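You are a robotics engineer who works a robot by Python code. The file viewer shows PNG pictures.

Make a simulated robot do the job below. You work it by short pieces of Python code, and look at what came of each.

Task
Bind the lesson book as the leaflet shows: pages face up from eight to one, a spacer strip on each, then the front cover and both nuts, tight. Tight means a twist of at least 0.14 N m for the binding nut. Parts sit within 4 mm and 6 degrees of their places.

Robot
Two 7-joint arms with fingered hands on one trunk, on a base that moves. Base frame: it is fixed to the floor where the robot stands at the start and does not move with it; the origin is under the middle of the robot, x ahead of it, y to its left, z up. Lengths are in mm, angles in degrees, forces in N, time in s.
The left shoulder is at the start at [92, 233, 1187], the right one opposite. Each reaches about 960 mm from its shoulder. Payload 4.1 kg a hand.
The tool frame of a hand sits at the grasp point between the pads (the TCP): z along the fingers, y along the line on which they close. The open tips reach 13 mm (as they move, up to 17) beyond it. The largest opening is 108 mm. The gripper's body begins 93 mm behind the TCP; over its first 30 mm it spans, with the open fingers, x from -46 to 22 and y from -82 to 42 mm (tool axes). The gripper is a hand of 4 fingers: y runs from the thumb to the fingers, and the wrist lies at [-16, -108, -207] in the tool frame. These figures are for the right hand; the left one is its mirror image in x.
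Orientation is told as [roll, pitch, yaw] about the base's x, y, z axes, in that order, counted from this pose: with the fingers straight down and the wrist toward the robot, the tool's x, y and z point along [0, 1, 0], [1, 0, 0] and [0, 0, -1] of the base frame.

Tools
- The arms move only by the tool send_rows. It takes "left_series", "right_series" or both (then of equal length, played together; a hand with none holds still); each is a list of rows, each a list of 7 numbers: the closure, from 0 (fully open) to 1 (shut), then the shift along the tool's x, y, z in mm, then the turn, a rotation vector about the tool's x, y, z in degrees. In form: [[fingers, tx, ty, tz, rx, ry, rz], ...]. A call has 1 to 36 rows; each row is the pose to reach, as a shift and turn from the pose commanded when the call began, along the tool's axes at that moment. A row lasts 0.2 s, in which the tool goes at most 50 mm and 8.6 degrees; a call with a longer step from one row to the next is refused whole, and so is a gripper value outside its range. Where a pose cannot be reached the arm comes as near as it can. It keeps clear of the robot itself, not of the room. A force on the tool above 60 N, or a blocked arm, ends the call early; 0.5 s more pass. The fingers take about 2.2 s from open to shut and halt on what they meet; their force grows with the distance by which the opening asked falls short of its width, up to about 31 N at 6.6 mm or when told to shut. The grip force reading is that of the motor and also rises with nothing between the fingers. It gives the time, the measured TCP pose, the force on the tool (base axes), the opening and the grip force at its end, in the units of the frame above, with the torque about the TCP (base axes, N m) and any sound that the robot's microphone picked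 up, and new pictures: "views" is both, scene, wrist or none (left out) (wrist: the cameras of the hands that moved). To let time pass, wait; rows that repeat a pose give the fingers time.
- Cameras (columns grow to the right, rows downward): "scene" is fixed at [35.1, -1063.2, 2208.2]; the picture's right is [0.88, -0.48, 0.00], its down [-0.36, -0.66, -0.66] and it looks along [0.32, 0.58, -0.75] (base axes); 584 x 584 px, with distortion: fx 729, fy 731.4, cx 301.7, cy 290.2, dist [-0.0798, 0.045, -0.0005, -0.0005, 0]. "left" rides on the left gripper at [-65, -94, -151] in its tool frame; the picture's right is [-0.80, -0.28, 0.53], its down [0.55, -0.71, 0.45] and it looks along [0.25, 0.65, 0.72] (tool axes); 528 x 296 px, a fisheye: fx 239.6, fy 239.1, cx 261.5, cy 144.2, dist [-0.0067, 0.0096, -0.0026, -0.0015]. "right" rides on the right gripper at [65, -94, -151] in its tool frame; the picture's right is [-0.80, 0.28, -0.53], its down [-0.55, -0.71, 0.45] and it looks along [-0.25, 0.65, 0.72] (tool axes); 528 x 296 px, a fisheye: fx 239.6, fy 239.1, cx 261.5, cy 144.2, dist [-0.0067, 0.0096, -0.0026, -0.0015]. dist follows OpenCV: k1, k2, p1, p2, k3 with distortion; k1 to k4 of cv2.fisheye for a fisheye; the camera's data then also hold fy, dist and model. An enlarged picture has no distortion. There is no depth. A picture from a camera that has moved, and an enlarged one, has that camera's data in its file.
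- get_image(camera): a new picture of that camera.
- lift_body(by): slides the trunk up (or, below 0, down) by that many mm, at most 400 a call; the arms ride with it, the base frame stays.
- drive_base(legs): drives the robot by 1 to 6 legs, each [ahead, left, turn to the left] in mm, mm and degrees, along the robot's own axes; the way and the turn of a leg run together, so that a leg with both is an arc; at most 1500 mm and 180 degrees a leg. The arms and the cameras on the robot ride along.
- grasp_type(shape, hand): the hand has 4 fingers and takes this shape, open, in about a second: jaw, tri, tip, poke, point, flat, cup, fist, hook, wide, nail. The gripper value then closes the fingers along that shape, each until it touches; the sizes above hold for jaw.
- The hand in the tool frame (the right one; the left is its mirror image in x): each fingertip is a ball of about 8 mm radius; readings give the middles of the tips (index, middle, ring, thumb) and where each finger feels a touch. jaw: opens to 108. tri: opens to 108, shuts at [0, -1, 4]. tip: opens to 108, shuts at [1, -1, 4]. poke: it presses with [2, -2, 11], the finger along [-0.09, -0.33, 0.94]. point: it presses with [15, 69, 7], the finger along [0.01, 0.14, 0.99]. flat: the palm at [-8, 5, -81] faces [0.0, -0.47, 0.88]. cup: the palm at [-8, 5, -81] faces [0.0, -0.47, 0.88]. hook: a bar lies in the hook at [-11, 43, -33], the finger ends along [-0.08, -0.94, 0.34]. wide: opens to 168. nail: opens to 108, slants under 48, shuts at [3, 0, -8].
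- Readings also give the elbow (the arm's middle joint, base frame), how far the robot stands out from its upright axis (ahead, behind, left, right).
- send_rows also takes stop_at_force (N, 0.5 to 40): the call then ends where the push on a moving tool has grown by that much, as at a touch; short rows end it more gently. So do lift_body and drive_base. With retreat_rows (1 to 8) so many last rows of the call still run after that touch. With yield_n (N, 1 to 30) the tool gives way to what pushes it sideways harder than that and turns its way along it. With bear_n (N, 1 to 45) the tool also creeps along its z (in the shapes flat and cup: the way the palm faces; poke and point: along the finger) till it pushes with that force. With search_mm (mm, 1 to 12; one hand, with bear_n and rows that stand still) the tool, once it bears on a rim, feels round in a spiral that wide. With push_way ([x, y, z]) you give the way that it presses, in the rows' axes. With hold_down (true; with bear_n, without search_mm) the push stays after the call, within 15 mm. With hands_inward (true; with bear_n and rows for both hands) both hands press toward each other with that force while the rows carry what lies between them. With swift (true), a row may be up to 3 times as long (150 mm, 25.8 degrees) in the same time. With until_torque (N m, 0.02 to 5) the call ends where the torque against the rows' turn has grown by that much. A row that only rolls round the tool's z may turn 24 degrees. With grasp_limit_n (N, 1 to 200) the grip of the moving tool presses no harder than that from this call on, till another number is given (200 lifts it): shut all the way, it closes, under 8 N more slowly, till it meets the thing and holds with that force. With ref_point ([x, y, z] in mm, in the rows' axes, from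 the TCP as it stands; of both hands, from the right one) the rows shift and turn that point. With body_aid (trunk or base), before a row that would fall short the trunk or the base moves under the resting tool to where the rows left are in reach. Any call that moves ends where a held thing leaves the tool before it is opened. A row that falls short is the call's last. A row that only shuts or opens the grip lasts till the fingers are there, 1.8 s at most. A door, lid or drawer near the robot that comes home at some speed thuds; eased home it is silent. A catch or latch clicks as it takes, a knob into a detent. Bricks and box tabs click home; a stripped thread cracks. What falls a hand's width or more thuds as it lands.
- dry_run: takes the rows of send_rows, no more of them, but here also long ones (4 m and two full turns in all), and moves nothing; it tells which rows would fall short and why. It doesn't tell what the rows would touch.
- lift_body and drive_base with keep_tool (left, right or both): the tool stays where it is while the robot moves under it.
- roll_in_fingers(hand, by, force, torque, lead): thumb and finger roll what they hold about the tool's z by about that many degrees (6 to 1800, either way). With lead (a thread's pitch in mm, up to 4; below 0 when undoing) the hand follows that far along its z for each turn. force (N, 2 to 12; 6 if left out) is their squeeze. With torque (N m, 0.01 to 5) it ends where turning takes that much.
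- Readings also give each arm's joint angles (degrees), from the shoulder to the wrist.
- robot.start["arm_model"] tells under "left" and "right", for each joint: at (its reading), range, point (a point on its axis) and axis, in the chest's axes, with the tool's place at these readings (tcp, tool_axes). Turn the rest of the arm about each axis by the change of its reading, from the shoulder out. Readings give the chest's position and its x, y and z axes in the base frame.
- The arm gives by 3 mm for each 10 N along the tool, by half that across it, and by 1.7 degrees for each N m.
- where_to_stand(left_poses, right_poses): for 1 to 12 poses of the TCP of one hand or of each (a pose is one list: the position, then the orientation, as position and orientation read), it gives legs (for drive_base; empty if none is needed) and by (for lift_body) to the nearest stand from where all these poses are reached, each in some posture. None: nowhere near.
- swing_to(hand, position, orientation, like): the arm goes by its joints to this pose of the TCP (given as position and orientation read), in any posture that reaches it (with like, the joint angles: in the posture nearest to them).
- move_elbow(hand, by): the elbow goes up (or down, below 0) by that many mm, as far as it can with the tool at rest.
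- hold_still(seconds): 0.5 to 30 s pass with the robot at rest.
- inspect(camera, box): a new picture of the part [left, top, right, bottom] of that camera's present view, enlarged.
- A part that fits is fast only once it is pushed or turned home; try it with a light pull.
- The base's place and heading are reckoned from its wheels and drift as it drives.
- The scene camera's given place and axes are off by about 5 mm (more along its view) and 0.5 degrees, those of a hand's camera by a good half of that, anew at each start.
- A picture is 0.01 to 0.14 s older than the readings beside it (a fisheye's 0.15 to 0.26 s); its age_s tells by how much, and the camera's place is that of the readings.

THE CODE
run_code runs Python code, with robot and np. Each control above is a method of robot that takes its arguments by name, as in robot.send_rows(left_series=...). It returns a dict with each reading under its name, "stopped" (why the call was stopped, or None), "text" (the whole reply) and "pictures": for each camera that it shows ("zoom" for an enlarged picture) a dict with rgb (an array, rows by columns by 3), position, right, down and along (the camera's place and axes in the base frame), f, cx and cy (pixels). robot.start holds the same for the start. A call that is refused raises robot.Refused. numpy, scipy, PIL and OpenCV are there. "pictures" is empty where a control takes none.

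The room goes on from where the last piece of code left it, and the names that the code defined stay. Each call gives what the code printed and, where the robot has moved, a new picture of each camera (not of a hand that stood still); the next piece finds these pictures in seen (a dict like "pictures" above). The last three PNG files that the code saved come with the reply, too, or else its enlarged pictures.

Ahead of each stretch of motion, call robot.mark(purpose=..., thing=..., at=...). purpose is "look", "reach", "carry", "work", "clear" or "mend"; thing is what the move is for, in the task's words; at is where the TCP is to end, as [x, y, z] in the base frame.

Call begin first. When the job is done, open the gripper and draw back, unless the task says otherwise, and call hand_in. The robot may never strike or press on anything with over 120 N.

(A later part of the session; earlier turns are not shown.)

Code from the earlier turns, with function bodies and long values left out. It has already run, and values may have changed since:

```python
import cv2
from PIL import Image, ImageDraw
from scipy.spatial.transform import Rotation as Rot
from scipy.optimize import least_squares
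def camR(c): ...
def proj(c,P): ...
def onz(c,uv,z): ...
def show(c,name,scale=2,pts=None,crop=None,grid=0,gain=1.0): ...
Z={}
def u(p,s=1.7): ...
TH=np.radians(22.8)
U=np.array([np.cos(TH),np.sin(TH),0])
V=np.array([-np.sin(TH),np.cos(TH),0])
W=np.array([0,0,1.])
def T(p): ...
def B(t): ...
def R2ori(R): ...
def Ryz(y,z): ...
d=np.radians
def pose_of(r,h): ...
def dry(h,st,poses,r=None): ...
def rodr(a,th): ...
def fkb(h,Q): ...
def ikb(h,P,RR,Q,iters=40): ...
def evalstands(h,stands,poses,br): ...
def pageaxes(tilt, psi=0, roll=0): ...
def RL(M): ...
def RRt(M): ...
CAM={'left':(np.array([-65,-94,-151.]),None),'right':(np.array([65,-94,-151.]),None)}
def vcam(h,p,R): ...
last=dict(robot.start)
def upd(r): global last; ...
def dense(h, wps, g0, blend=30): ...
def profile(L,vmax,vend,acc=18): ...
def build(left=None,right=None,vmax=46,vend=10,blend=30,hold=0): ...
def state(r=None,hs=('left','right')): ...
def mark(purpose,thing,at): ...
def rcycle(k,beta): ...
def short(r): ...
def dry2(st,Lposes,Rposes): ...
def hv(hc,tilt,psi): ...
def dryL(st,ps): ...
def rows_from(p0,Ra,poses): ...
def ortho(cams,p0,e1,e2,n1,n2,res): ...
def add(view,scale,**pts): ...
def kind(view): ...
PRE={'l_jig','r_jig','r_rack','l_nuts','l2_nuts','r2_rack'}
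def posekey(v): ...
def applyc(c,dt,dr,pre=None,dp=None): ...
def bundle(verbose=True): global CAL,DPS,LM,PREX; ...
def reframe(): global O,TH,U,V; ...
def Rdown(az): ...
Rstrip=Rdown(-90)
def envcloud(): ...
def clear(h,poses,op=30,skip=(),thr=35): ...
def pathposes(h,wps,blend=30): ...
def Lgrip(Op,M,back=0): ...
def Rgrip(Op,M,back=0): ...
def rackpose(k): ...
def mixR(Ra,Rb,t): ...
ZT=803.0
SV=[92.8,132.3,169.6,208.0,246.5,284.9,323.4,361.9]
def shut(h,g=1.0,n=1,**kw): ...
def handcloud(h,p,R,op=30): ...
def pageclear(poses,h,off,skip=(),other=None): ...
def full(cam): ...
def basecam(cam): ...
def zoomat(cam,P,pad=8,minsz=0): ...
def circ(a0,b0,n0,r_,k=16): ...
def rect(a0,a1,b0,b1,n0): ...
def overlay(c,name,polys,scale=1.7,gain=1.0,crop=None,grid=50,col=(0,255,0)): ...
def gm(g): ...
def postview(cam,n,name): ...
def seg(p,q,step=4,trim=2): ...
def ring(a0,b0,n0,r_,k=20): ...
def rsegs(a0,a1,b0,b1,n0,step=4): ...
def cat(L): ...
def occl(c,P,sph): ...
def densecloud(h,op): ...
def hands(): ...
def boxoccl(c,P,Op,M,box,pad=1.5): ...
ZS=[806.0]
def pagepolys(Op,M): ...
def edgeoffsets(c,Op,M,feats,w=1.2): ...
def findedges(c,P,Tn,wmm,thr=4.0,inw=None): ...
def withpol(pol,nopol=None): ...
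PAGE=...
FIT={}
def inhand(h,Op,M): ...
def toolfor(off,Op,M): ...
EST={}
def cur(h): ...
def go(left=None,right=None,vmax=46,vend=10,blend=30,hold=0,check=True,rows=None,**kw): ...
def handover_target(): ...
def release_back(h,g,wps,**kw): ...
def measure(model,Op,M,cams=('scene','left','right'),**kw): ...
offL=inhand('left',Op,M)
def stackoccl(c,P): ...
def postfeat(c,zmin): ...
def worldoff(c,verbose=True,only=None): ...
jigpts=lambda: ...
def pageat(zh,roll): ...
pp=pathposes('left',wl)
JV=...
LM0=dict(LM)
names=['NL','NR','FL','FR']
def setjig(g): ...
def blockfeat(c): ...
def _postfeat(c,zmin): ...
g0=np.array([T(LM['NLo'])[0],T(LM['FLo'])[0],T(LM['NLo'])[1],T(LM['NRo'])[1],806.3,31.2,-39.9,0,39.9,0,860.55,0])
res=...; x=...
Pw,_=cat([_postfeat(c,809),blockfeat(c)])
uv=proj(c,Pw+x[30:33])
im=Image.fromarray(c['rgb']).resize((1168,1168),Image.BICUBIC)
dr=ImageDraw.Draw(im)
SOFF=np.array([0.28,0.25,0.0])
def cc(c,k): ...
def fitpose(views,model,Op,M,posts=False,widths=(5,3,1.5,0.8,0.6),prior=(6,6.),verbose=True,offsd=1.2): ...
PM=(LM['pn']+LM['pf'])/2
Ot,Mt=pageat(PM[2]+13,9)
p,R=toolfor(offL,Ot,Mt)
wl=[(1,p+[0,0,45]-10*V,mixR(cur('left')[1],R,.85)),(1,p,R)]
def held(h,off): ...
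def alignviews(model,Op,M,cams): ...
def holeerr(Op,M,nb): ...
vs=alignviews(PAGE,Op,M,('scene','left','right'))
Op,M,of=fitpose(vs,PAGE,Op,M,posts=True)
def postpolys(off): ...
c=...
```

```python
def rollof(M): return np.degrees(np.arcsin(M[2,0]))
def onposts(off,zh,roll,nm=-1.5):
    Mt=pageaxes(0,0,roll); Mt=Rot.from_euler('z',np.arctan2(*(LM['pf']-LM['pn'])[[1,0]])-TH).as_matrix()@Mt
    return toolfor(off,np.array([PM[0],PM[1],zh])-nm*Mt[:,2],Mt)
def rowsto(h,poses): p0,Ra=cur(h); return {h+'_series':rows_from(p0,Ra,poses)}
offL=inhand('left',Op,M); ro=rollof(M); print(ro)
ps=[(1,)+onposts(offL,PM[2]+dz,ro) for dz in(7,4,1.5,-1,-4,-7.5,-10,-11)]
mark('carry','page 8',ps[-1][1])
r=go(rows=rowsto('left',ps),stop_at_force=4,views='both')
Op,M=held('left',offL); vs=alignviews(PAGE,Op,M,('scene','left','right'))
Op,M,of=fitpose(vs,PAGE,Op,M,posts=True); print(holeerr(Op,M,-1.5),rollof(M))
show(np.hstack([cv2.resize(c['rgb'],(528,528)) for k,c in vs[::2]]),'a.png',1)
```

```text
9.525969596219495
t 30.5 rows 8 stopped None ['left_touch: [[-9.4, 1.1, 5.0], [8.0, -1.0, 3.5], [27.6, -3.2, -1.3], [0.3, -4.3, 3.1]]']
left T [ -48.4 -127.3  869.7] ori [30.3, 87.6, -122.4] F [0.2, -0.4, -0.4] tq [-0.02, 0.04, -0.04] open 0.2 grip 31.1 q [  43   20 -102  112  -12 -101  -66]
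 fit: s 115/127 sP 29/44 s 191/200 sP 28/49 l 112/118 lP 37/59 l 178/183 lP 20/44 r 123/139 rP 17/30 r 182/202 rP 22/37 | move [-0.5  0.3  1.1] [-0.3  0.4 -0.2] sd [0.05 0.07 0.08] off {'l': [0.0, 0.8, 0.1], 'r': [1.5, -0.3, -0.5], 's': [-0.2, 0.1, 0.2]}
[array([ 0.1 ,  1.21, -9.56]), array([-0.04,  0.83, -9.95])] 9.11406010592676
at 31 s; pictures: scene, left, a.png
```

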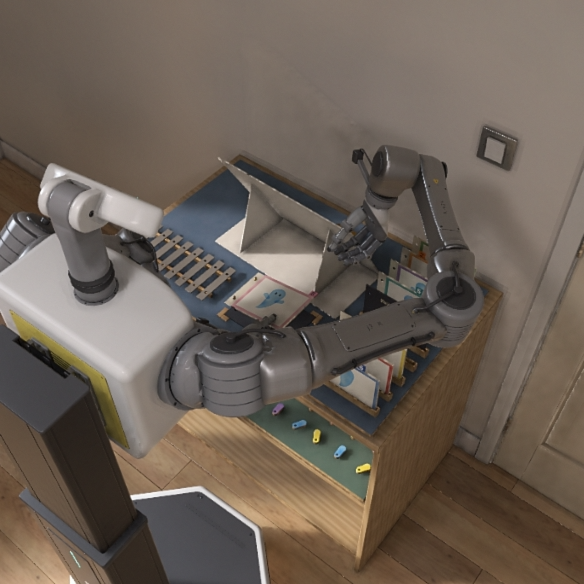

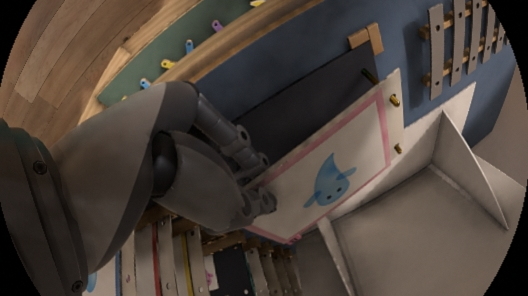

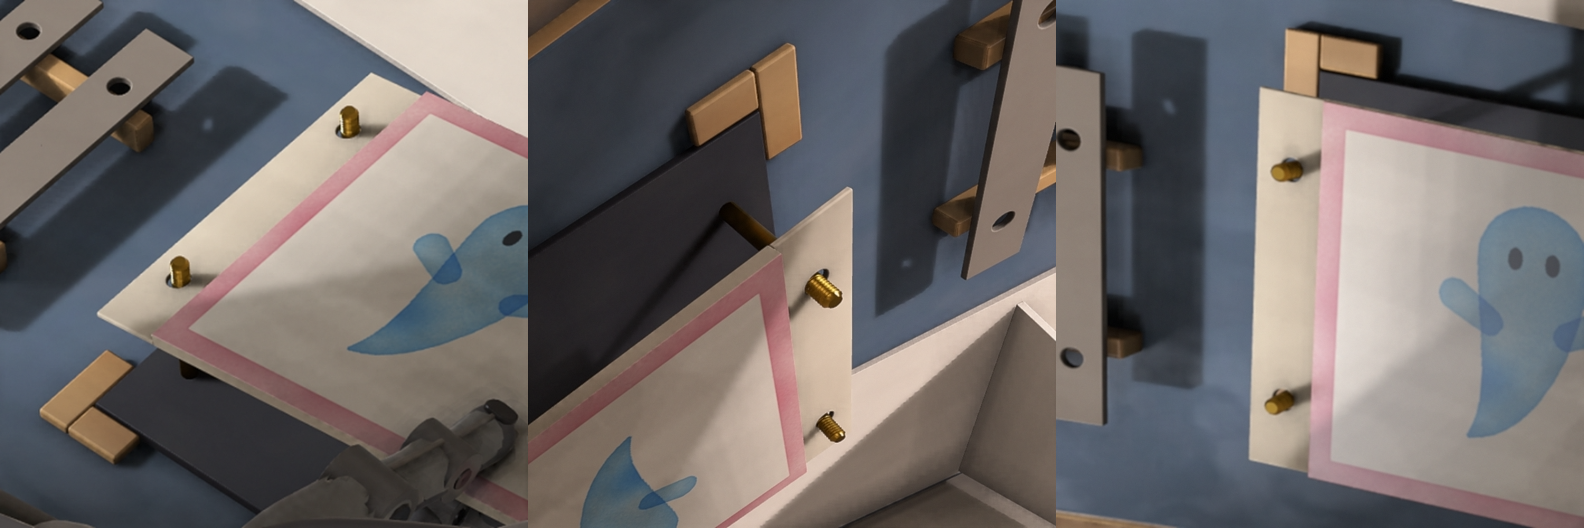

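```python
def fingers(p,R,op):
    pts=[]
    for x in(-9,10,27):
        ch_=np.array([(x,op/2+8,3.5,8.3),(x,22+op/2,-11,8.5),(x,36+op*.42,-39,9.5),(x,33,-85,10.5),(x,28,-125,15)])
        for i in range(4): pts+=list(np.linspace(ch_[i],ch_[i+1],5))
    pts=np.array(pts); return np.array([T(q) for q in pts[:,:3]@R.T+p]),pts[:,3]
def gap(p,R,op,zs):
    c,r_=fingers(p,R,op); out=[]
    for lo,hi in[((-67.5,-170,700),(67.5,14,zs)),((-138,-480,700),(400,400,ZT+.5)),((-81,-184,700),(-48,-151,806.3))]:
        out.append((np.linalg.norm(np.maximum(np.maximum(np.array(lo)-c,c-np.array(hi)),0),axis=1)-r_).min())
    return min(out)
def minz(p,R,op,zs,m=4):
    p=p.copy(); lo,hi=800,930
    for _ in range(12):
        p[2]=(lo+hi)/2
        if gap(p,R,op,zs)<m: lo=p[2]
        else: hi=p[2]
    return hi
def Rpitch(pt): return Ryz(-W*np.cos(d(pt))-U*np.sin(d(pt)),U*np.cos(d(pt))-W*np.sin(d(pt)))
gO=1-23/108; gS=1-27/108
def release_poses(p0,Ra,zs):
    z0=max(p0[2],minz(p0,Ra,22,zs)); p0=np.array([p0[0],p0[1],z0]); ps=[(gO,p0,Ra),(gO,p0,Ra)]; Rb=Rpitch(36)
    for f in(.15,.35,.55,.75,.92,1.0):
        R=mixR(Ra,Rb,f); p=p0+U*4*f; p[2]=minz(p,R,22,zs,4.5); p[2]=max(p[2],ps[-1][1][2]-8); ps.append((gO,p,R))
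    p1=ps[-1][1]
    for s_ in(5,13,24,38): ps.append((gO,p1-U*s_+W*max(0,s_-20)*.3,Rb))
    return ps
def strip_pose(i,dz=0): return B([-17,SV[i]-2.3,820.0+dz]),Rstrip
def chain(h,ps,wps,vmax=44,vend=8,blend=30,v0=12):
    # continue from the last pose of ps through waypoints
    keep=EST.get(h); EST[h]=(ps[-1][1],ps[-1][2]); at,L=dense(h,wps,ps[-1][0],blend)
    if keep is None: EST.pop(h)
    else: EST[h]=keep
    return ps+[at(min(f*L,L)) for f in profile(L,vmax,vend)]
offL=inhand('left',Op,M); z1=cur('left')[0][2]
ps=[]
for ro_ in(11,13.5,15.5):
    p,R=onposts(offL,850,ro_); p=p-0.3*V*0; p[2]=z1-1; ps.append((1,p,R))
print('hole z',(ps[-1][1]+ps[-1][2]@offL[0])[2],gap(ps[-1][1],ps[-1][2],3,ZS[0]))
ps+=release_poses(ps[-1][1],ps[-1][2],ZS[0])
for g,p,R in ps: print(round(g,2),np.round(T(p),1),round(gap(p,R,22 if g<1 else 3,ZS[0]),1))
n1=len(ps); pS,RS=strip_pose(0,28)
ps=chain('left',ps,[(gS,B([-105,-70,895]),mixR(ps[-1][2],RS,.3)),(gS,B([-40,70,895]),mixR(ps[-1][2],RS,.9)),(gS,pS,RS)])
print(len(ps),clear('left',[x[1:] for x in ps[n1:]],op=25),robot.dry_run(**rowsto('left',ps))['text'])
```

```text
hole z 835.5512541282868 18.368854579023605
1 [ -47. -129.  868.] 18.1
1 [ -47.  -127.8  868. ] 18.4
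1 [ -47.  -126.7  868. ] 18.4
0.79 [ -47.  -126.7  868. ] 10.5
0.79 [ -47.  -126.7  868. ] 10.5
0.79 [ -46.4 -126.7  860. ] 6.3
0.79 [ -45.6 -126.7  852.6] 4.5
0.79 [ -44.8 -126.7  847.2] 4.5
0.79 [ -44.  -126.7  844.1] 4.5
0.79 [ -43.3 -126.7  841. ] 4.5
0.79 [ -43.  -126.7  839.5] 4.5
0.79 [ -48.  -126.7  839.5] 4.5
0.79 [ -56.  -126.7  839.5] 4.9
0.79 [ -67.  -126.7  840.7] 7.8
0.79 [ -81.  -126.7  844.9] 12.7
32 {'table': 16, 'posts': 23, 'strips': 24} every row is in reach
left fingertips at the last pose, as now bent (base frame): [[433.0, 127.0, 844.0], [448.0, 135.0, 846.0], [464.0, 145.0, 849.0], [433.0, 144.0, 846.0]]
at 31 s; pictures: scene
```

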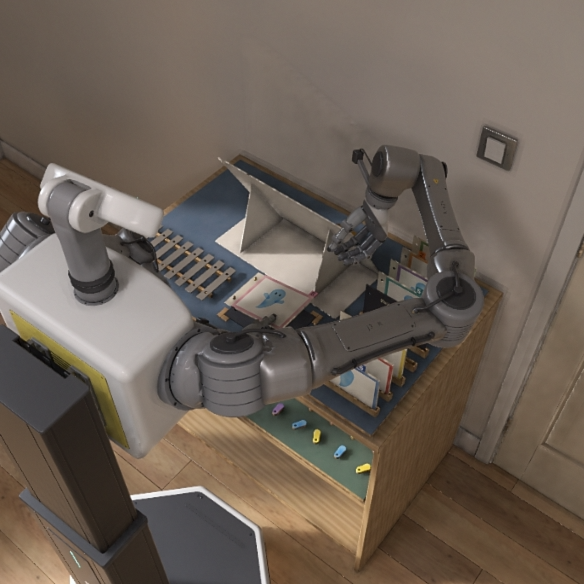

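```python
mark('clear','page 8',ps[n1-1][1])
r=go(rows=rowsto('left',ps[:n1]),views='both'); print(r['text'][:0])
def flatpose(zs,th=5): return np.array([PM[0],PM[1],zs+th/2]),pageaxes(0)
Op,M=flatpose(ZS[0]); vs=alignviews(PAGE,Op,M,('scene','left','right'))
Op,M,of=fitpose(vs,PAGE,Op,M,posts=True); print(T(Op),holeerr(Op,M,-1.5),rollof(M),np.degrees(np.arcsin(M[2,1])))
show(np.hstack([cv2.resize(c['rgb'],(528,528)) for k,c in vs[1::2]]),'a.png',1)
```

```text
t 35.2 rows 15 stopped None []
left T [ -80.6 -125.   844.7] ori [-0.2, 54.1, -156.3] F [1.1, 0.0, 0.5] tq [0.0, -0.02, -0.04] open 22.9 grip 0.1 q [ 47  25 -90 124  28 -96 -75]

 fit: s 42/49 sP 74/83 s 93/100 sP 75/91 l 103/117 lP 106/139 l 176/185 lP 118/167 r 111/122 rP 92/150 r 196/207 rP 107/166 | move [ 0.4  0.5 -0. ] [-0.2  0.1  0.2] sd [0.03 0.03 0.07] off {'l': [0.8, 0.4, -2.2], 'r': [1.6, -0.1, -1.5], 's': [-0.3, 0.1, 0.0]}
[  0.71   0.08 809.25] [array([  0.52,  -0.52, -51.09]), array([  0.38,  -0.36, -51.38])] -0.10333217257394545 -0.20193113573347918
at 35 s; pictures: scene, left, a.png
```

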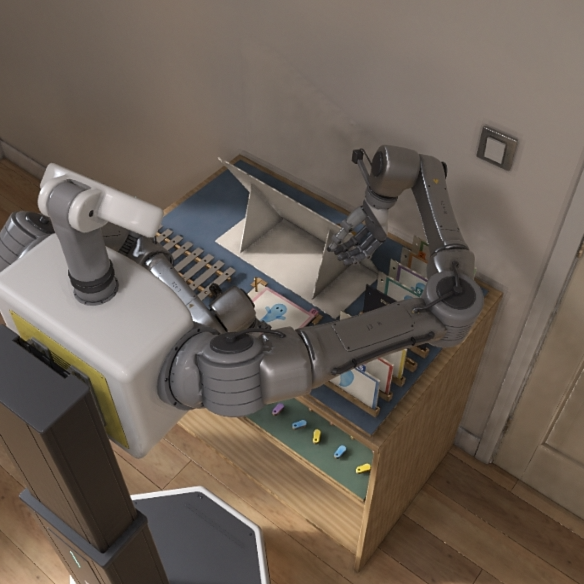

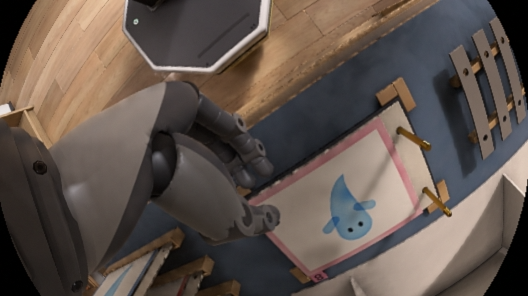

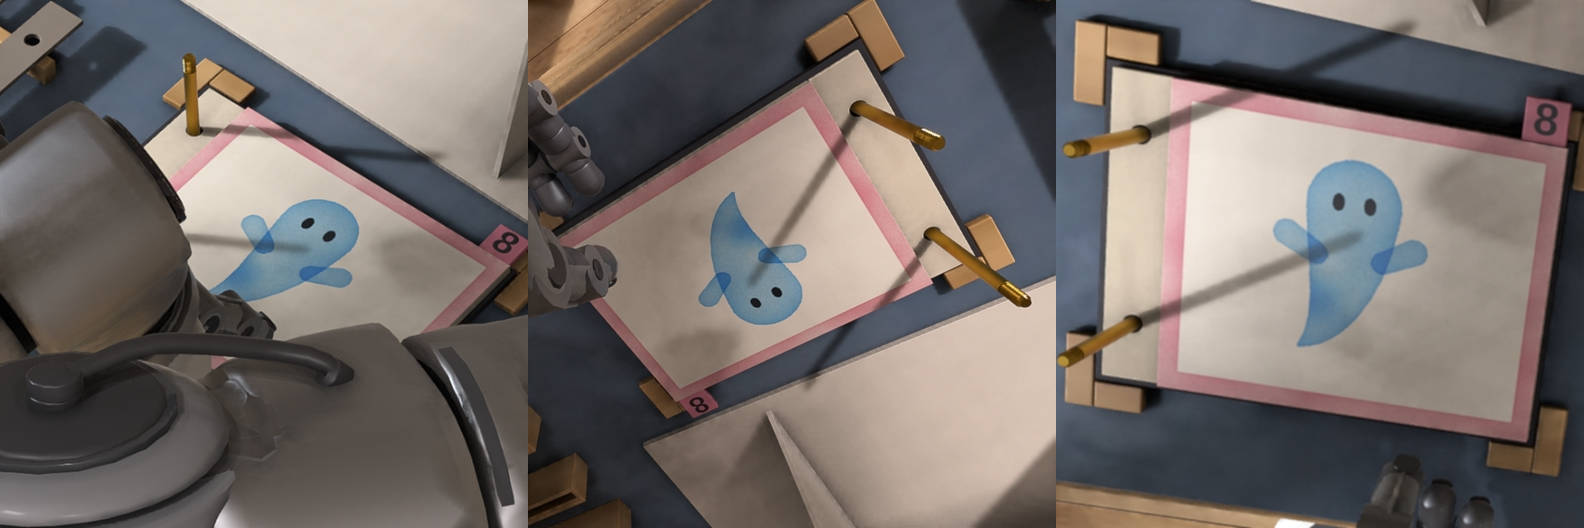

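```python
ZS[0]=811.75
Ra=cur('left')[1]; pS,RS=strip_pose(0,28)
wl=[(gS,B([-105,-70,895]),mixR(Ra,RS,.3)),(gS,B([-40,70,895]),mixR(Ra,RS,.9)),(gS,pS,RS)]
mark('reach','spacer strip',pS)
r=go(left=wl,vend=8,views='both')
STRIP=dict(coarse=withpol(rsegs(-10,10.5,-64.5,64.5,1.5,3))[:2]+(np.zeros((1,3)),),box=(-10,10.5,-65,65))
def nopol(L): P,Tn=cat(L); return P,Tn,0*Tn
def mkstrip(a0,a1,hb):
    return dict(coarse=nopol(rsegs(a0,a1,-hb,hb,1.5,3)+[ring(0,40,1.5,3.95,16),ring(0,-40,1.5,3.95,16)]),fine=nopol(rsegs(a0,a1,-hb,hb,1.5,2)+[ring(0,40,1.5,3.95,30),ring(0,-40,1.5,3.95,30)]),box=(a0,a1,-hb,hb))
STRIP=mkstrip(-10,10.5,64.5)
def strippolys(Op,M): b=STRIP['box']; return [P@M.T+Op for P in [rect(*b,1.5),circ(0,40,1.5,4),circ(0,-40,1.5,4)]]
Os,Ms=B([-10,SV[0],816.5]),pageaxes(0)
Os,Ms,of,vs=measure(STRIP,Os,Ms,widths=(3,2,1.2,.8),prior=(2,1.5)); print(T(Os),last['left_fingertips'])
feats=rsegs(-10,10.5,-64.5,64.5,1.5,1.5)+[ring(0,40,1.5,4,40),ring(0,-40,1.5,4,40)]
for k,c in vs: print(k,edgeoffsets(c,Os+of[k],Ms,feats,w=1.5))
for (k,c),n in zip(vs,'abc'): overlay(c,n+'.png',strippolys(Os+of[k],Ms),gain=1.2,scale=1.4)
```

```text
t 39.4 rows 16 stopped None []
left T [-17.1  91.3 847.9] ori [0.0, -0.1, -66.7] F [0.5, 0.0, 0.2] tq [0.02, -0.02, 0.04] open 26.1 grip 0.0 q [ 24  47 -33 109  81 -74 -51]
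 fit: s 98/106 l 97/101 r 90/101 | move [ 0.5  0.2 -0.5] [-0.1  0.9  0.1] sd [0.67 0.72 0.78] off {'l': [-1.2, 0.8, 0.3], 'r': [1.7, -1.4, -0.5], 's': [-0.4, 0.5, -0.0]}
[ -9.82  92.33 816.01] [[-8.8, 21.0, 4.0], [9.7, 20.8, 3.7], [26.7, 22.2, 0.5], [1.4, -22.5, 2.4]]
scene [-64.37, 10.49, None, -10.01, None, [0.13, -40.25, 3.87]]
left [-64.57, 10.48, None, -10.02, None, [-0.18, -39.86, 3.87]]
right [-64.51, 10.42, 64.55, -10.1, [0.12, 39.78, 3.73], None]
at 39 s; pictures: scene, left, a.png, b.png, c.png
```

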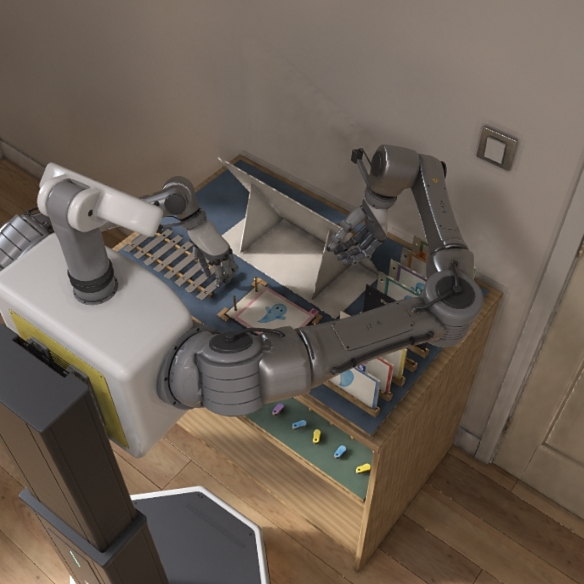

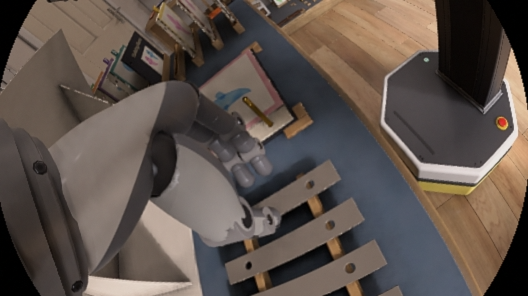

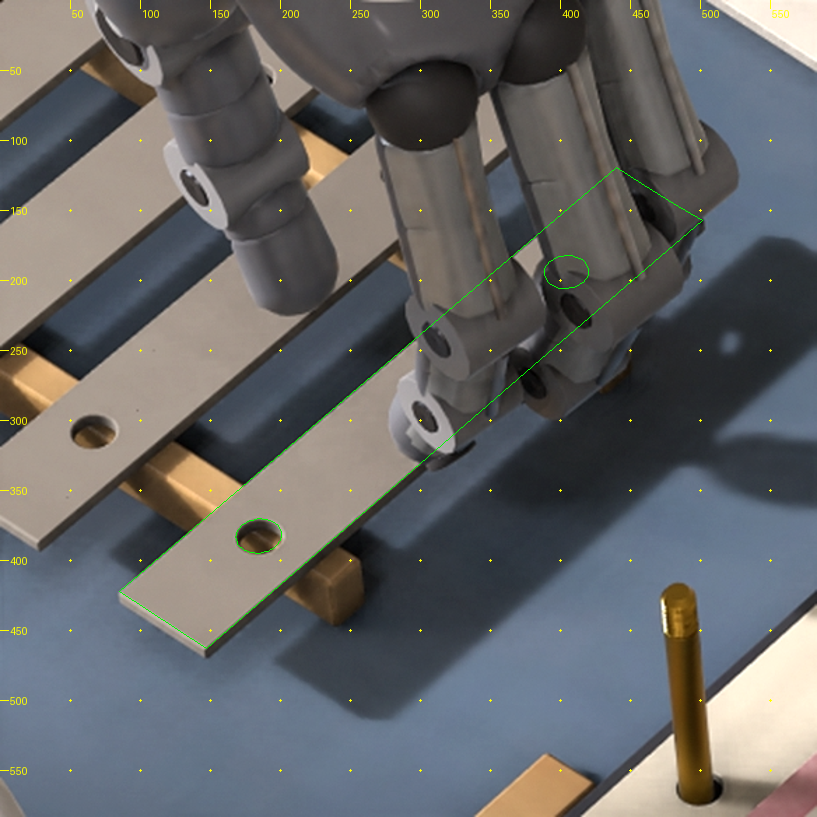

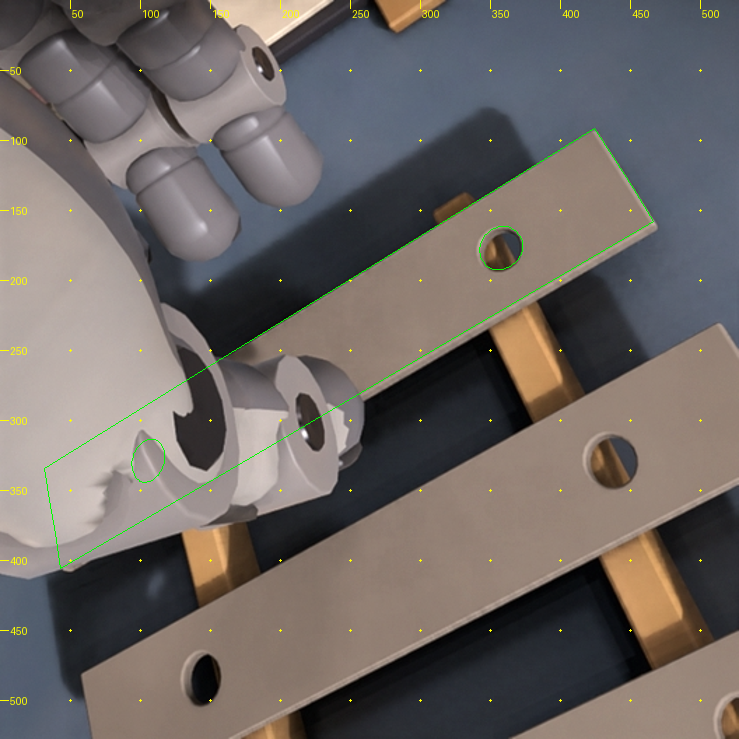

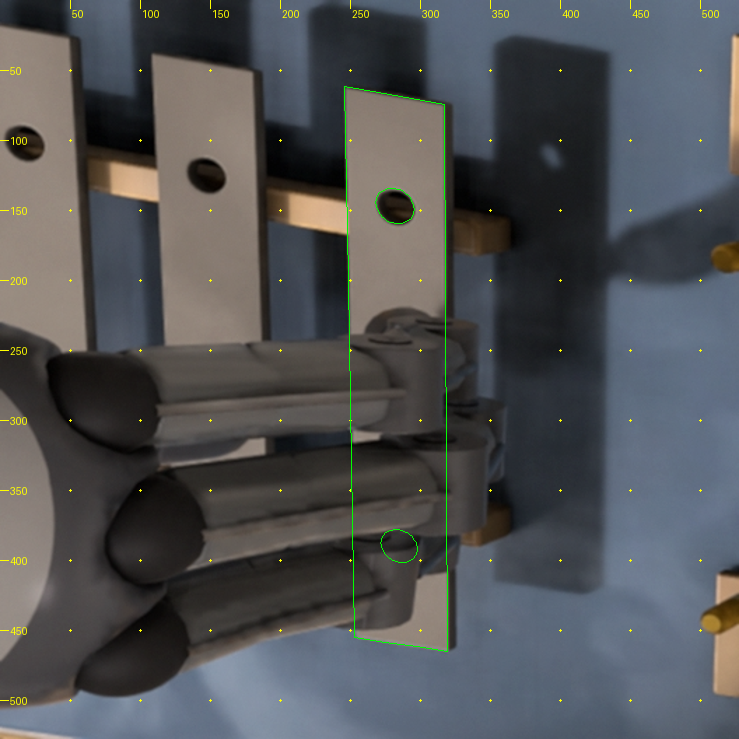

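```python
MOUNT={'left':np.array([-65,-94,-151.]),'right':np.array([65,-94,-151.])}
def tcp_from_cam(h,off):
    c=full(h); R=camR(c).T@CAM[h][1]; return c['position']-R@MOUNT[h]-off
pc=tcp_from_cam('left',of['left']); print(T(pc),T(cur('left')[0]),T(pose_of(last,'left')[0]))
def refine_est(h,off):
    pc=tcp_from_cam(h,off); p,R=cur(h); EST[h]=(0.5*(p+pc),R); return np.round(T(pc)-T(p),1)
refine_est('left',of['left'])
SV=[92.4,131.9,169.2,207.6,246.1,284.5,323.0,361.5]
def strip_pose(i,dz=0):
    vt=(SV[i]+SV[i+1])/2-0.25 if i<7 else SV[i]+20.5
    return B([-17,vt-22.2,819.3+dz]),Rstrip
p,R=strip_pose(0); mark('reach','spacer strip',p)
r=go(left=[(gS,p+[0,0,14],R),(gS,p,R)],vmax=6,vend=3,blend=3,stop_at_force=3)
if not r['stopped']: r=shut('left',grasp_limit_n=12,views='both')
```

```text
[-18.31  91.1  847.43] [-17.06  90.87 847.96] [-17.13  91.33 847.9 ]
t 41.0 rows 6 stopped None []
left T [-15.3  90.4 821.5] ori [0.0, -0.1, -66.7] F [-0.2, -0.5, 0.6] tq [0.02, 0.01, -0.01] open 26.1 grip 0.0 q [ 23  45 -34 106  80 -73 -54]
t 42.3 None ['left_touch: [[-9.2, 11.0, 4.7], [8.6, 9.2, 5.4], [27.2, 9.2, 5.0], [-0.1, -11.9, 5.1]]']
left T [-15.4  90.3 821.1] ori [0.1, -0.1, -66.7] F [0.0, 1.0, 2.2] tq [0.05, -0.01, 0.0] open 18.0 grip 7.5 q [ 23  45 -34 106  80 -73 -54]
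[[-8.8, 16.4, 3.3], [9.9, 15.8, 3.1], [27.1, 12.1, -0.6], [0.0, -15.5, 2.5]]
at 42 s; pictures: scene, left
```

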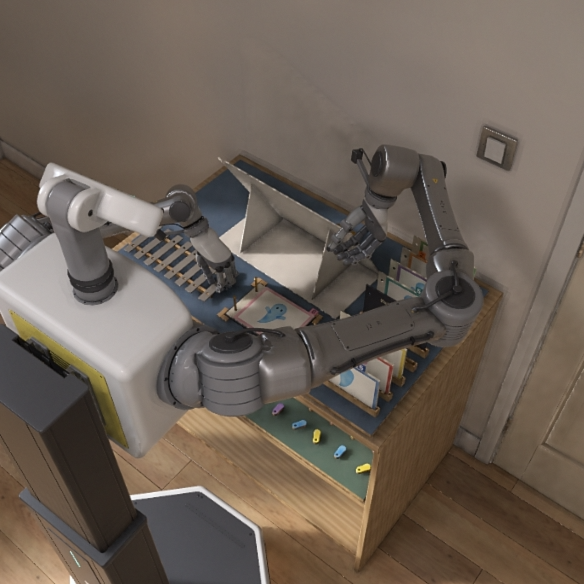

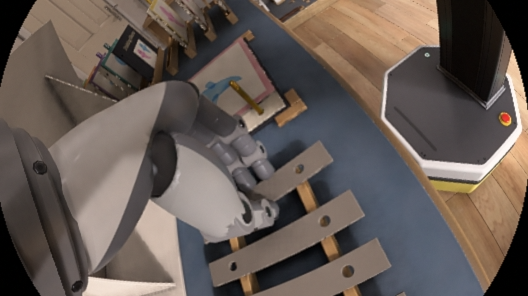

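```python
Os,Ms,of,vs=measure(STRIP,Os,Ms,widths=(4,3,2,1.2,.8),prior=(3,3)); print(T(Os),np.degrees(Rot.from_matrix(Ms@pageaxes(0).T).as_rotvec()))
print(T(tcp_from_cam('left',of['left'])),T(cur('left')[0]),inhand('left',Os,Ms)[0])
O2,M2,of2,vs2=measure(STRIP,B([-10,SV[1],816]),pageaxes(0),widths=(3,2,1.2,.8),prior=(2,1.5)); print(T(O2))
p,R=cur('left'); z=zoomat('left',np.array([[-25,-25,0],[25,25,10],[-25,25,0]])@R.T+p); z2=zoomat('scene',np.array([[-35,-45,-20],[35,45,10],[-35,45,10]])@R.T+p)
show(np.hstack([z['rgb'],cv2.resize(z2['rgb'],(528,528))]),'a.png',1.3,gain=1.2)
```

```text
fit: s 17/31 l 73/97 r 64/79 | move [ 1.7 -0.9 -0. ] [-0.9 -2.5  2.1] sd [0.7  0.76 0.88] off {'l': [0.6, -0.6, 1.4], 'r': [2.0, -1.3, -2.1], 's': [-2.5, 1.6, 0.7]}
[-10.61  90.57 816.04] [-1.84  0.26  2.21]
[-15.87  89.46 821.24] [-16.67  89.85 819.74] [ 6.05 -0.74  3.7 ]
 fit: s 83/99 l 98/175 r 83/93 | move [ 0.1 -0.2  0.5] [-0.5  0.6  0.4] sd [0.67 0.76 0.83] off {'l': [-0.9, 1.4, 1.2], 'r': [1.8, -1.4, -1.1], 's': [-0.9, -0.0, 0.0]}
[-10.18 131.77 816.5 ]
at 42 s; pictures: a.png
```

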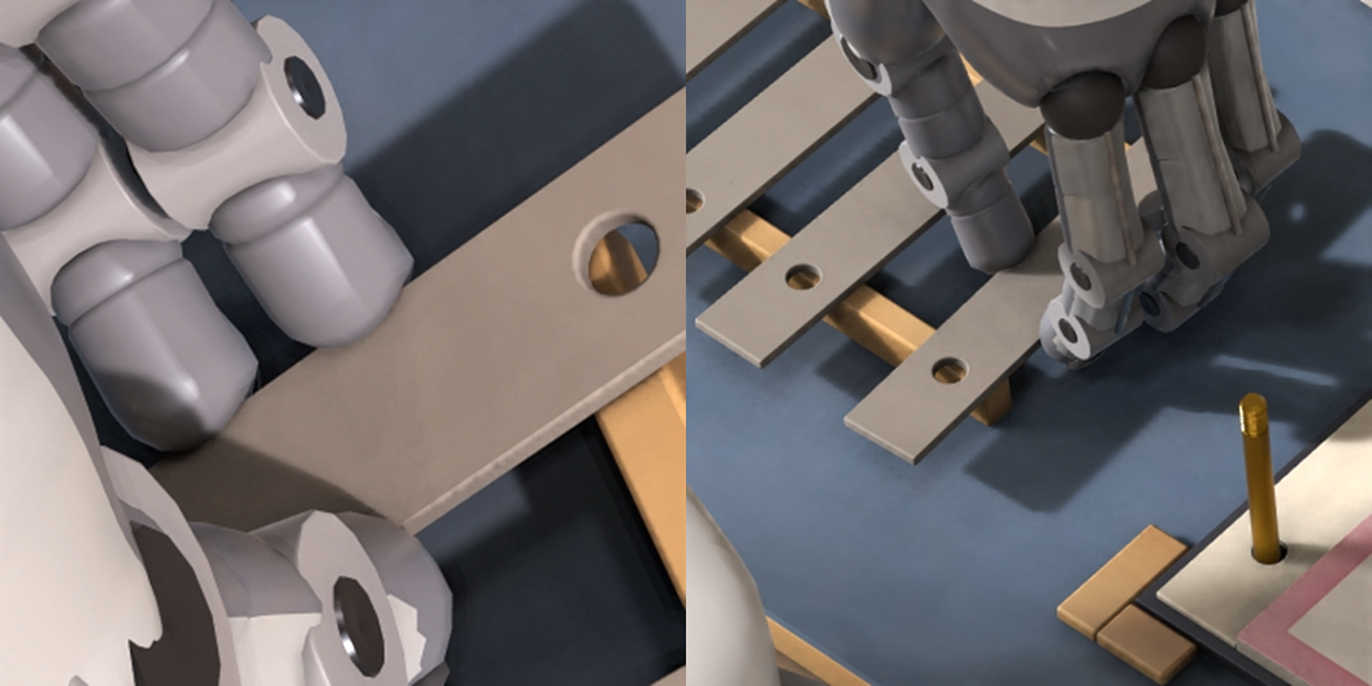

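```python
p,R=cur('left'); g=1-25/108; mark('mend','spacer strip',p-[0,0,3.5])
r=go(rows=rowsto('left',[(g,p,R),(g,p-[0,0,1.8],R),(g,p-[0,0,3.6],R),(1,p-[0,0,3.6],R)]),grasp_limit_n=14,views='both'); print(last['left_fingertips'])
```

```text
t 44.6 rows 4 stopped None []
left T [-16.5  90.3 815.5] ori [0.0, -0.1, -66.7] F [-0.1, -0.2, -0.4] tq [0.01, 0.0, 0.0] open 18.3 grip 14.1 q [ 23  45 -34 105  80 -73 -54]
[[-8.2, 13.1, 3.3], [9.3, 15.7, 3.0], [26.5, 13.3, -0.1], [0.1, -14.2, 2.1]]
at 45 s; pictures: scene, left
```

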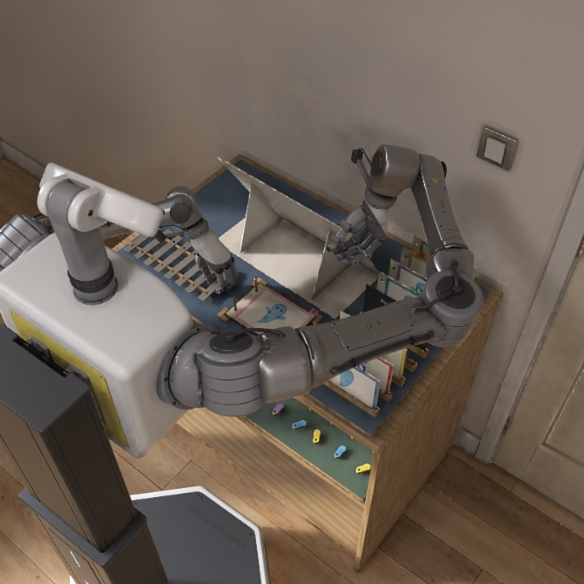

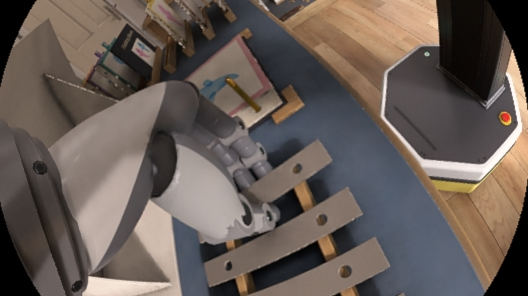

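```python
r=upd(robot.get_image(camera='left')); print(r['text'][:300]); print({k:v for k,v in last.items() if k.startswith('left')})
Os,Ms,of,vs=measure(STRIP,Os,Ms,widths=(4,3,2,1.2,.8),prior=(3,5)); print(T(Os),np.degrees(Rot.from_matrix(Ms@pageaxes(0).T).as_rotvec()))
print(T(tcp_from_cam('left',of['left'])),T(cur('left')[0]),inhand('left',Os,Ms)[0])
p,R=cur('left'); z=zoomat('left',np.array([[-25,-25,0],[25,25,10],[-25,25,0]])@R.T+p); z2=zoomat('scene',np.array([[-35,-45,-20],[35,45,10],[-35,45,10]])@R.T+p)
show(np.hstack([z['rgb'],cv2.resize(z2['rgb'],(528,528))]),'a.png',1.3,gain=1.2)
for (k,c),n in zip(vs[1:],'bc'): overlay(c,n+'.png',strippolys(Os+of[k],Ms),gain=1.2,scale=1.4)
```

```text
taken
{'left_position': [439.4, 134.5, 815.5], 'left_orientation': [0.0, -0.1, -66.7], 'left_contact_force': [-0.1, -0.2, -0.4], 'left_ft_torque': [0.01, 0.0, 0.0], 'left_opening': 18.3, 'left_gripper_force': 14.1, 'left_shape': 'jaw', 'left_fingertips': [[-8.2, 13.1, 3.3], [9.3, 15.7, 3.0], [26.5, 13.3, -0.1], [0.1, -14.2, 2.1]], 'left_joint angles': [23.2, 44.9, -34.3, 105.1, 79.5, -72.7, -54.1], 'left_elbow': [65.0, 252.2, 1043.9], "left joints allow a turn about the tool's z of": [200.0, -160.0]}
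 fit: s 14/35 l 92/96 r 94/104 | move [0.5 0.5 1.7] [ 0.5 -2.1  1.8] sd [0.69 0.75 0.82] off {'l': [-1.7, 1.8, 0.1], 'r': [2.5, -2.2, 0.0], 's': [-0.7, 0.3, 0.1]}
[-10.11  90.24 817.81] [-3.58 -1.03  3.99]
[-15.73  88.26 816.99] [-16.63  89.94 816.01] [ 6.52 -0.32 -1.79]
at 45 s; pictures: a.png, b.png, c.png
```

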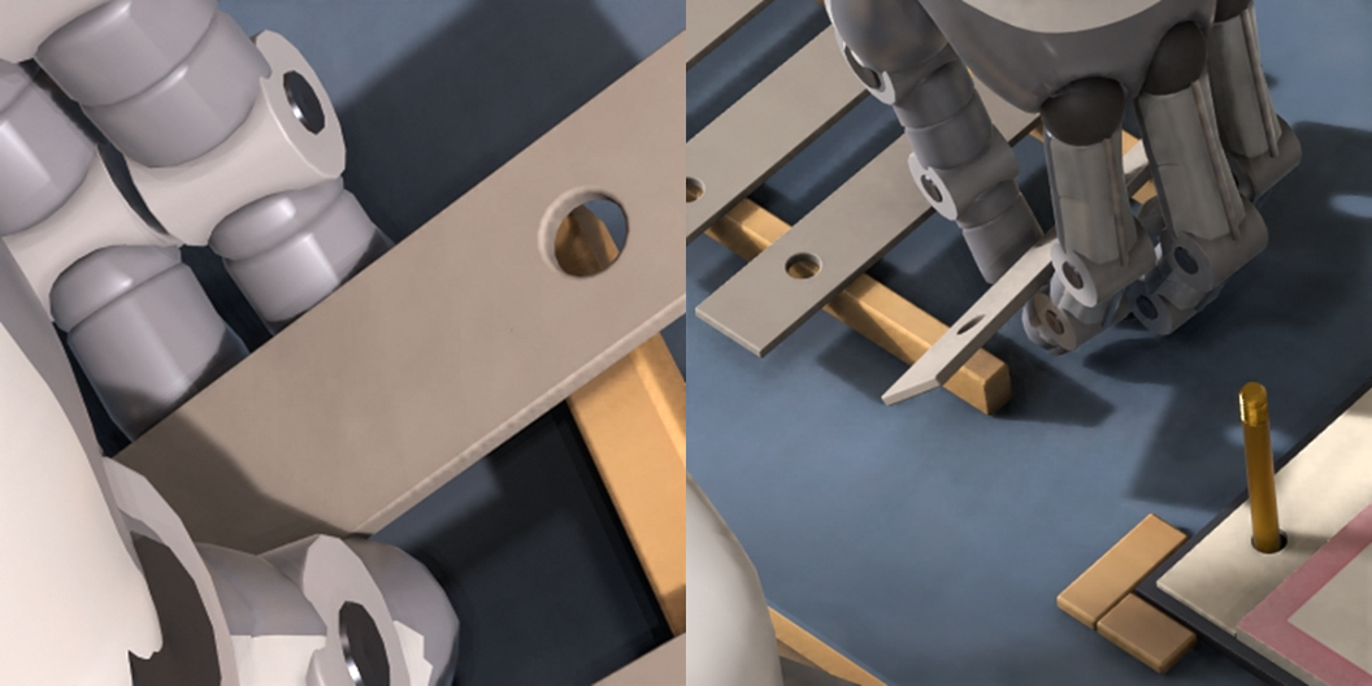

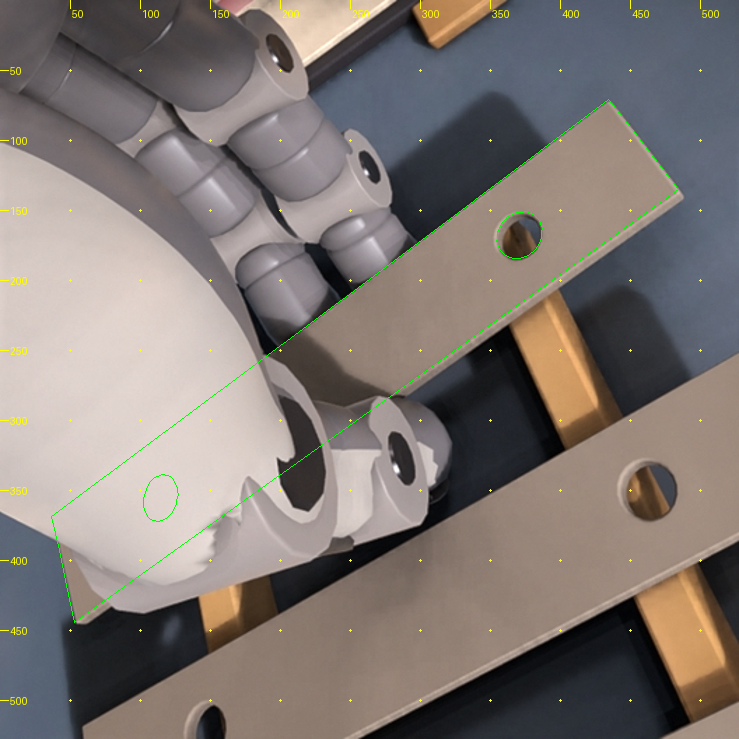

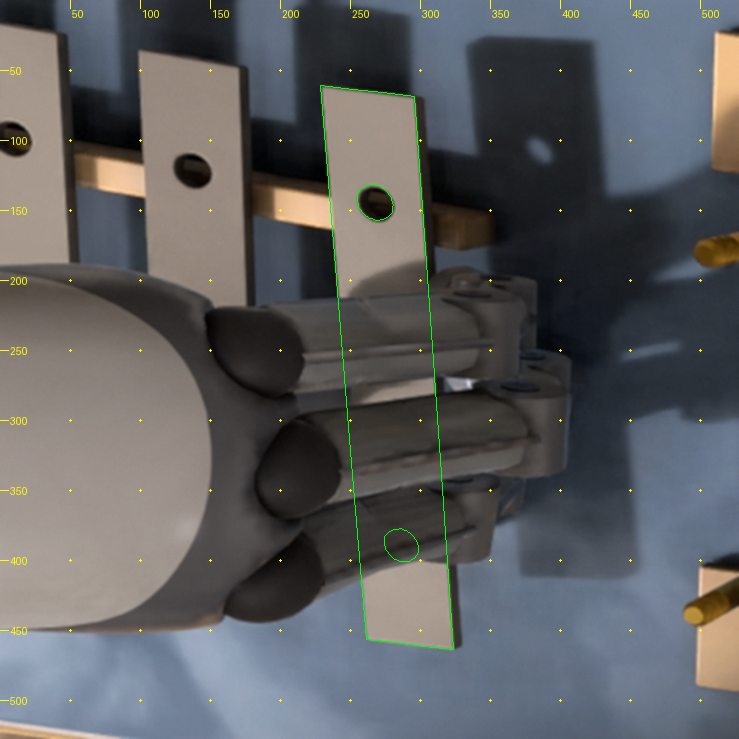

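```python
p,R=cur('left'); P=np.array([[-75,-35,-10],[75,35,10],[-75,35,10],[75,-35,10]])@R.T+p
zz=[zoomat(k,P) for k in('left','scene','right')]
show(np.hstack([cv2.resize(z['rgb'],(528,528)) for z in zz]),'a.png',1,gain=1.2); print([z['age_s'] for z in zz])
r=upd(robot.hold_still(seconds=0.5)); print({k:v for k,v in last.items() if k.startswith('left') or k=='time_s'})
zz=[zoomat(k,P) for k in('left','scene','right')]
show(np.hstack([cv2.resize(z['rgb'],(528,528)) for z in zz]),'b.png',1,gain=1.2)
```

```text
[0.185, 0.081, 0.175]
{'time_s': 45.3, 'left_position': [439.4, 134.6, 815.4], 'left_orientation': [0.0, -0.1, -66.7], 'left_contact_force': [0.3, 0.4, 0.1], 'left_mean force': [0.34, -0.03, -0.01], 'left_ft_torque': [-0.01, 0.01, -0.02], 'left_opening': 4.4, 'left_gripper_force': 0.1, 'left_shape': 'jaw', 'left_fingertips': [[-9.0, 10.0, 4.9], [10.1, 11.2, 5.4], [26.7, 8.1, 0.3], [-0.3, -12.0, 4.8]], 'left_joint angles': [23.2, 44.9, -34.3, 105.1, 79.5, -72.7, -54.1], 'left_elbow': [65.0, 252.2, 1043.9]}
at 45 s; pictures: scene, left, a.png, b.png
```

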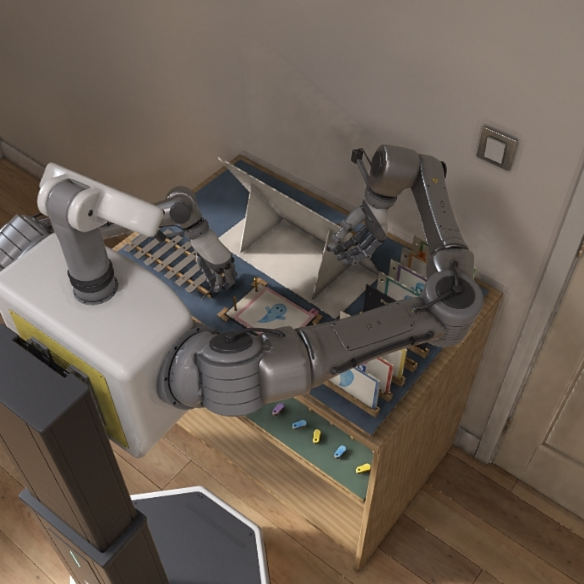

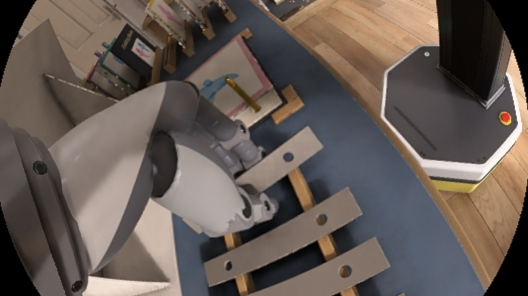

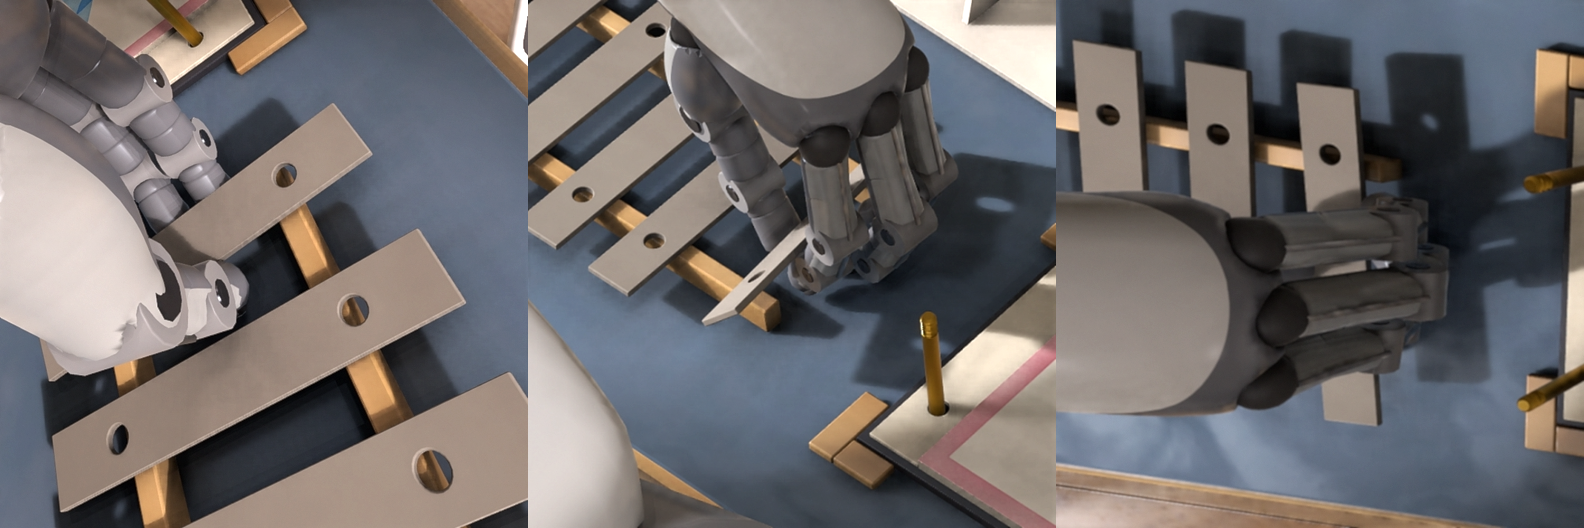

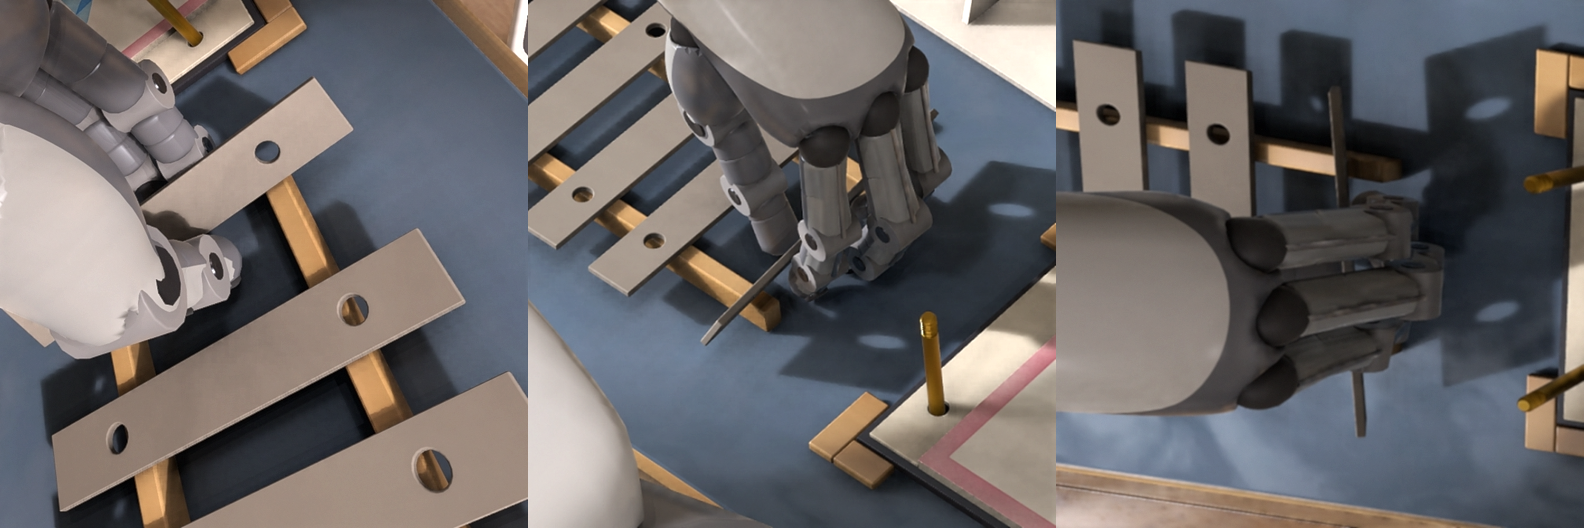

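```python
vs=list(zip(('left','scene','right'),zz)); best=None
for ro_ in(50,60,70):
    M0=Rot.from_euler('z',3,degrees=True).as_matrix()@pageaxes(0,0,ro_); O0=B([-10,87,814.5+10.2*np.sin(d(ro_))+.7])
    O1,M1,of=fitpose([vs[0],vs[2]],STRIP,O0,M0,widths=(5,4,3,2,1.2,.8),prior=(4,10)); print(T(O1),rollof(M1),[np.round(T(O1+M1@[-10,b_,-1.5]),1) for b_ in(-35,35)])
    if best is None or FIT['good']>best[0]: best=(FIT['good'],O1,M1,of)
_,O1,M1,of=best
for (k,c),n in zip(vs,'abc'): overlay(c,n+'.png',strippolys(O1+of.get(k,0),M1),gain=1.2,scale=1.3)
c=cc(Z['s_str'],'scene'); print('rail ends',T(onz(c,u((766,733)),814.5)),T(onz(c,u((751,745)),814.5)),T(onz(c,u((918,604)),814.5)),T(onz(c,u((903,617)),814.5)))
```

```text
fit: l 84/96 r 73/107 | move [ 2.4 -0.5 -2.7] [ 1.  -5.7 -0.1] sd [1.11 1.   1.1 ] off {'l': [-0.7, 1.1, 1.1], 'r': [0.8, -1.4, -1.1]}
[-10.31  83.39 823.48] 55.70496466606875 [array([-45.4,  85.5, 814. ]), array([ 24.4,  90.1, 814.8])]
 fit: l 84/96 r 73/109 | move [ 1.7 -0.7 -3.2] [ 1.   4.3 -0.2] sd [1.09 0.99 1.1 ] off {'l': [-0.6, 1.2, 1.1], 'r': [0.7, -1.5, -1.1]}
[-10.47  83.36 823.57] 55.70087456549575 [array([-45.6,  85.5, 814.1]), array([ 24.3,  90. , 814.9])]
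 fit: l 84/96 r 72/109 | move [ 1.1 -0.8 -3.6] [ 1.  14.3 -0.3] sd [1.08 0.98 1.1 ] off {'l': [-0.5, 1.2, 1.0], 'r': [0.6, -1.5, -1.1]}
[-10.5   83.34 823.62] 55.695886335002164 [array([-45.6,  85.5, 814.1]), array([ 24.2,  90. , 814.9])]
rail ends [-41.19  78.04 814.5 ] [-47.69  78.31 814.5 ] [ 28.33  77.43 814.5 ] [ 21.26  77.41 814.5 ]
at 45 s; pictures: a.png, b.png, c.png
```

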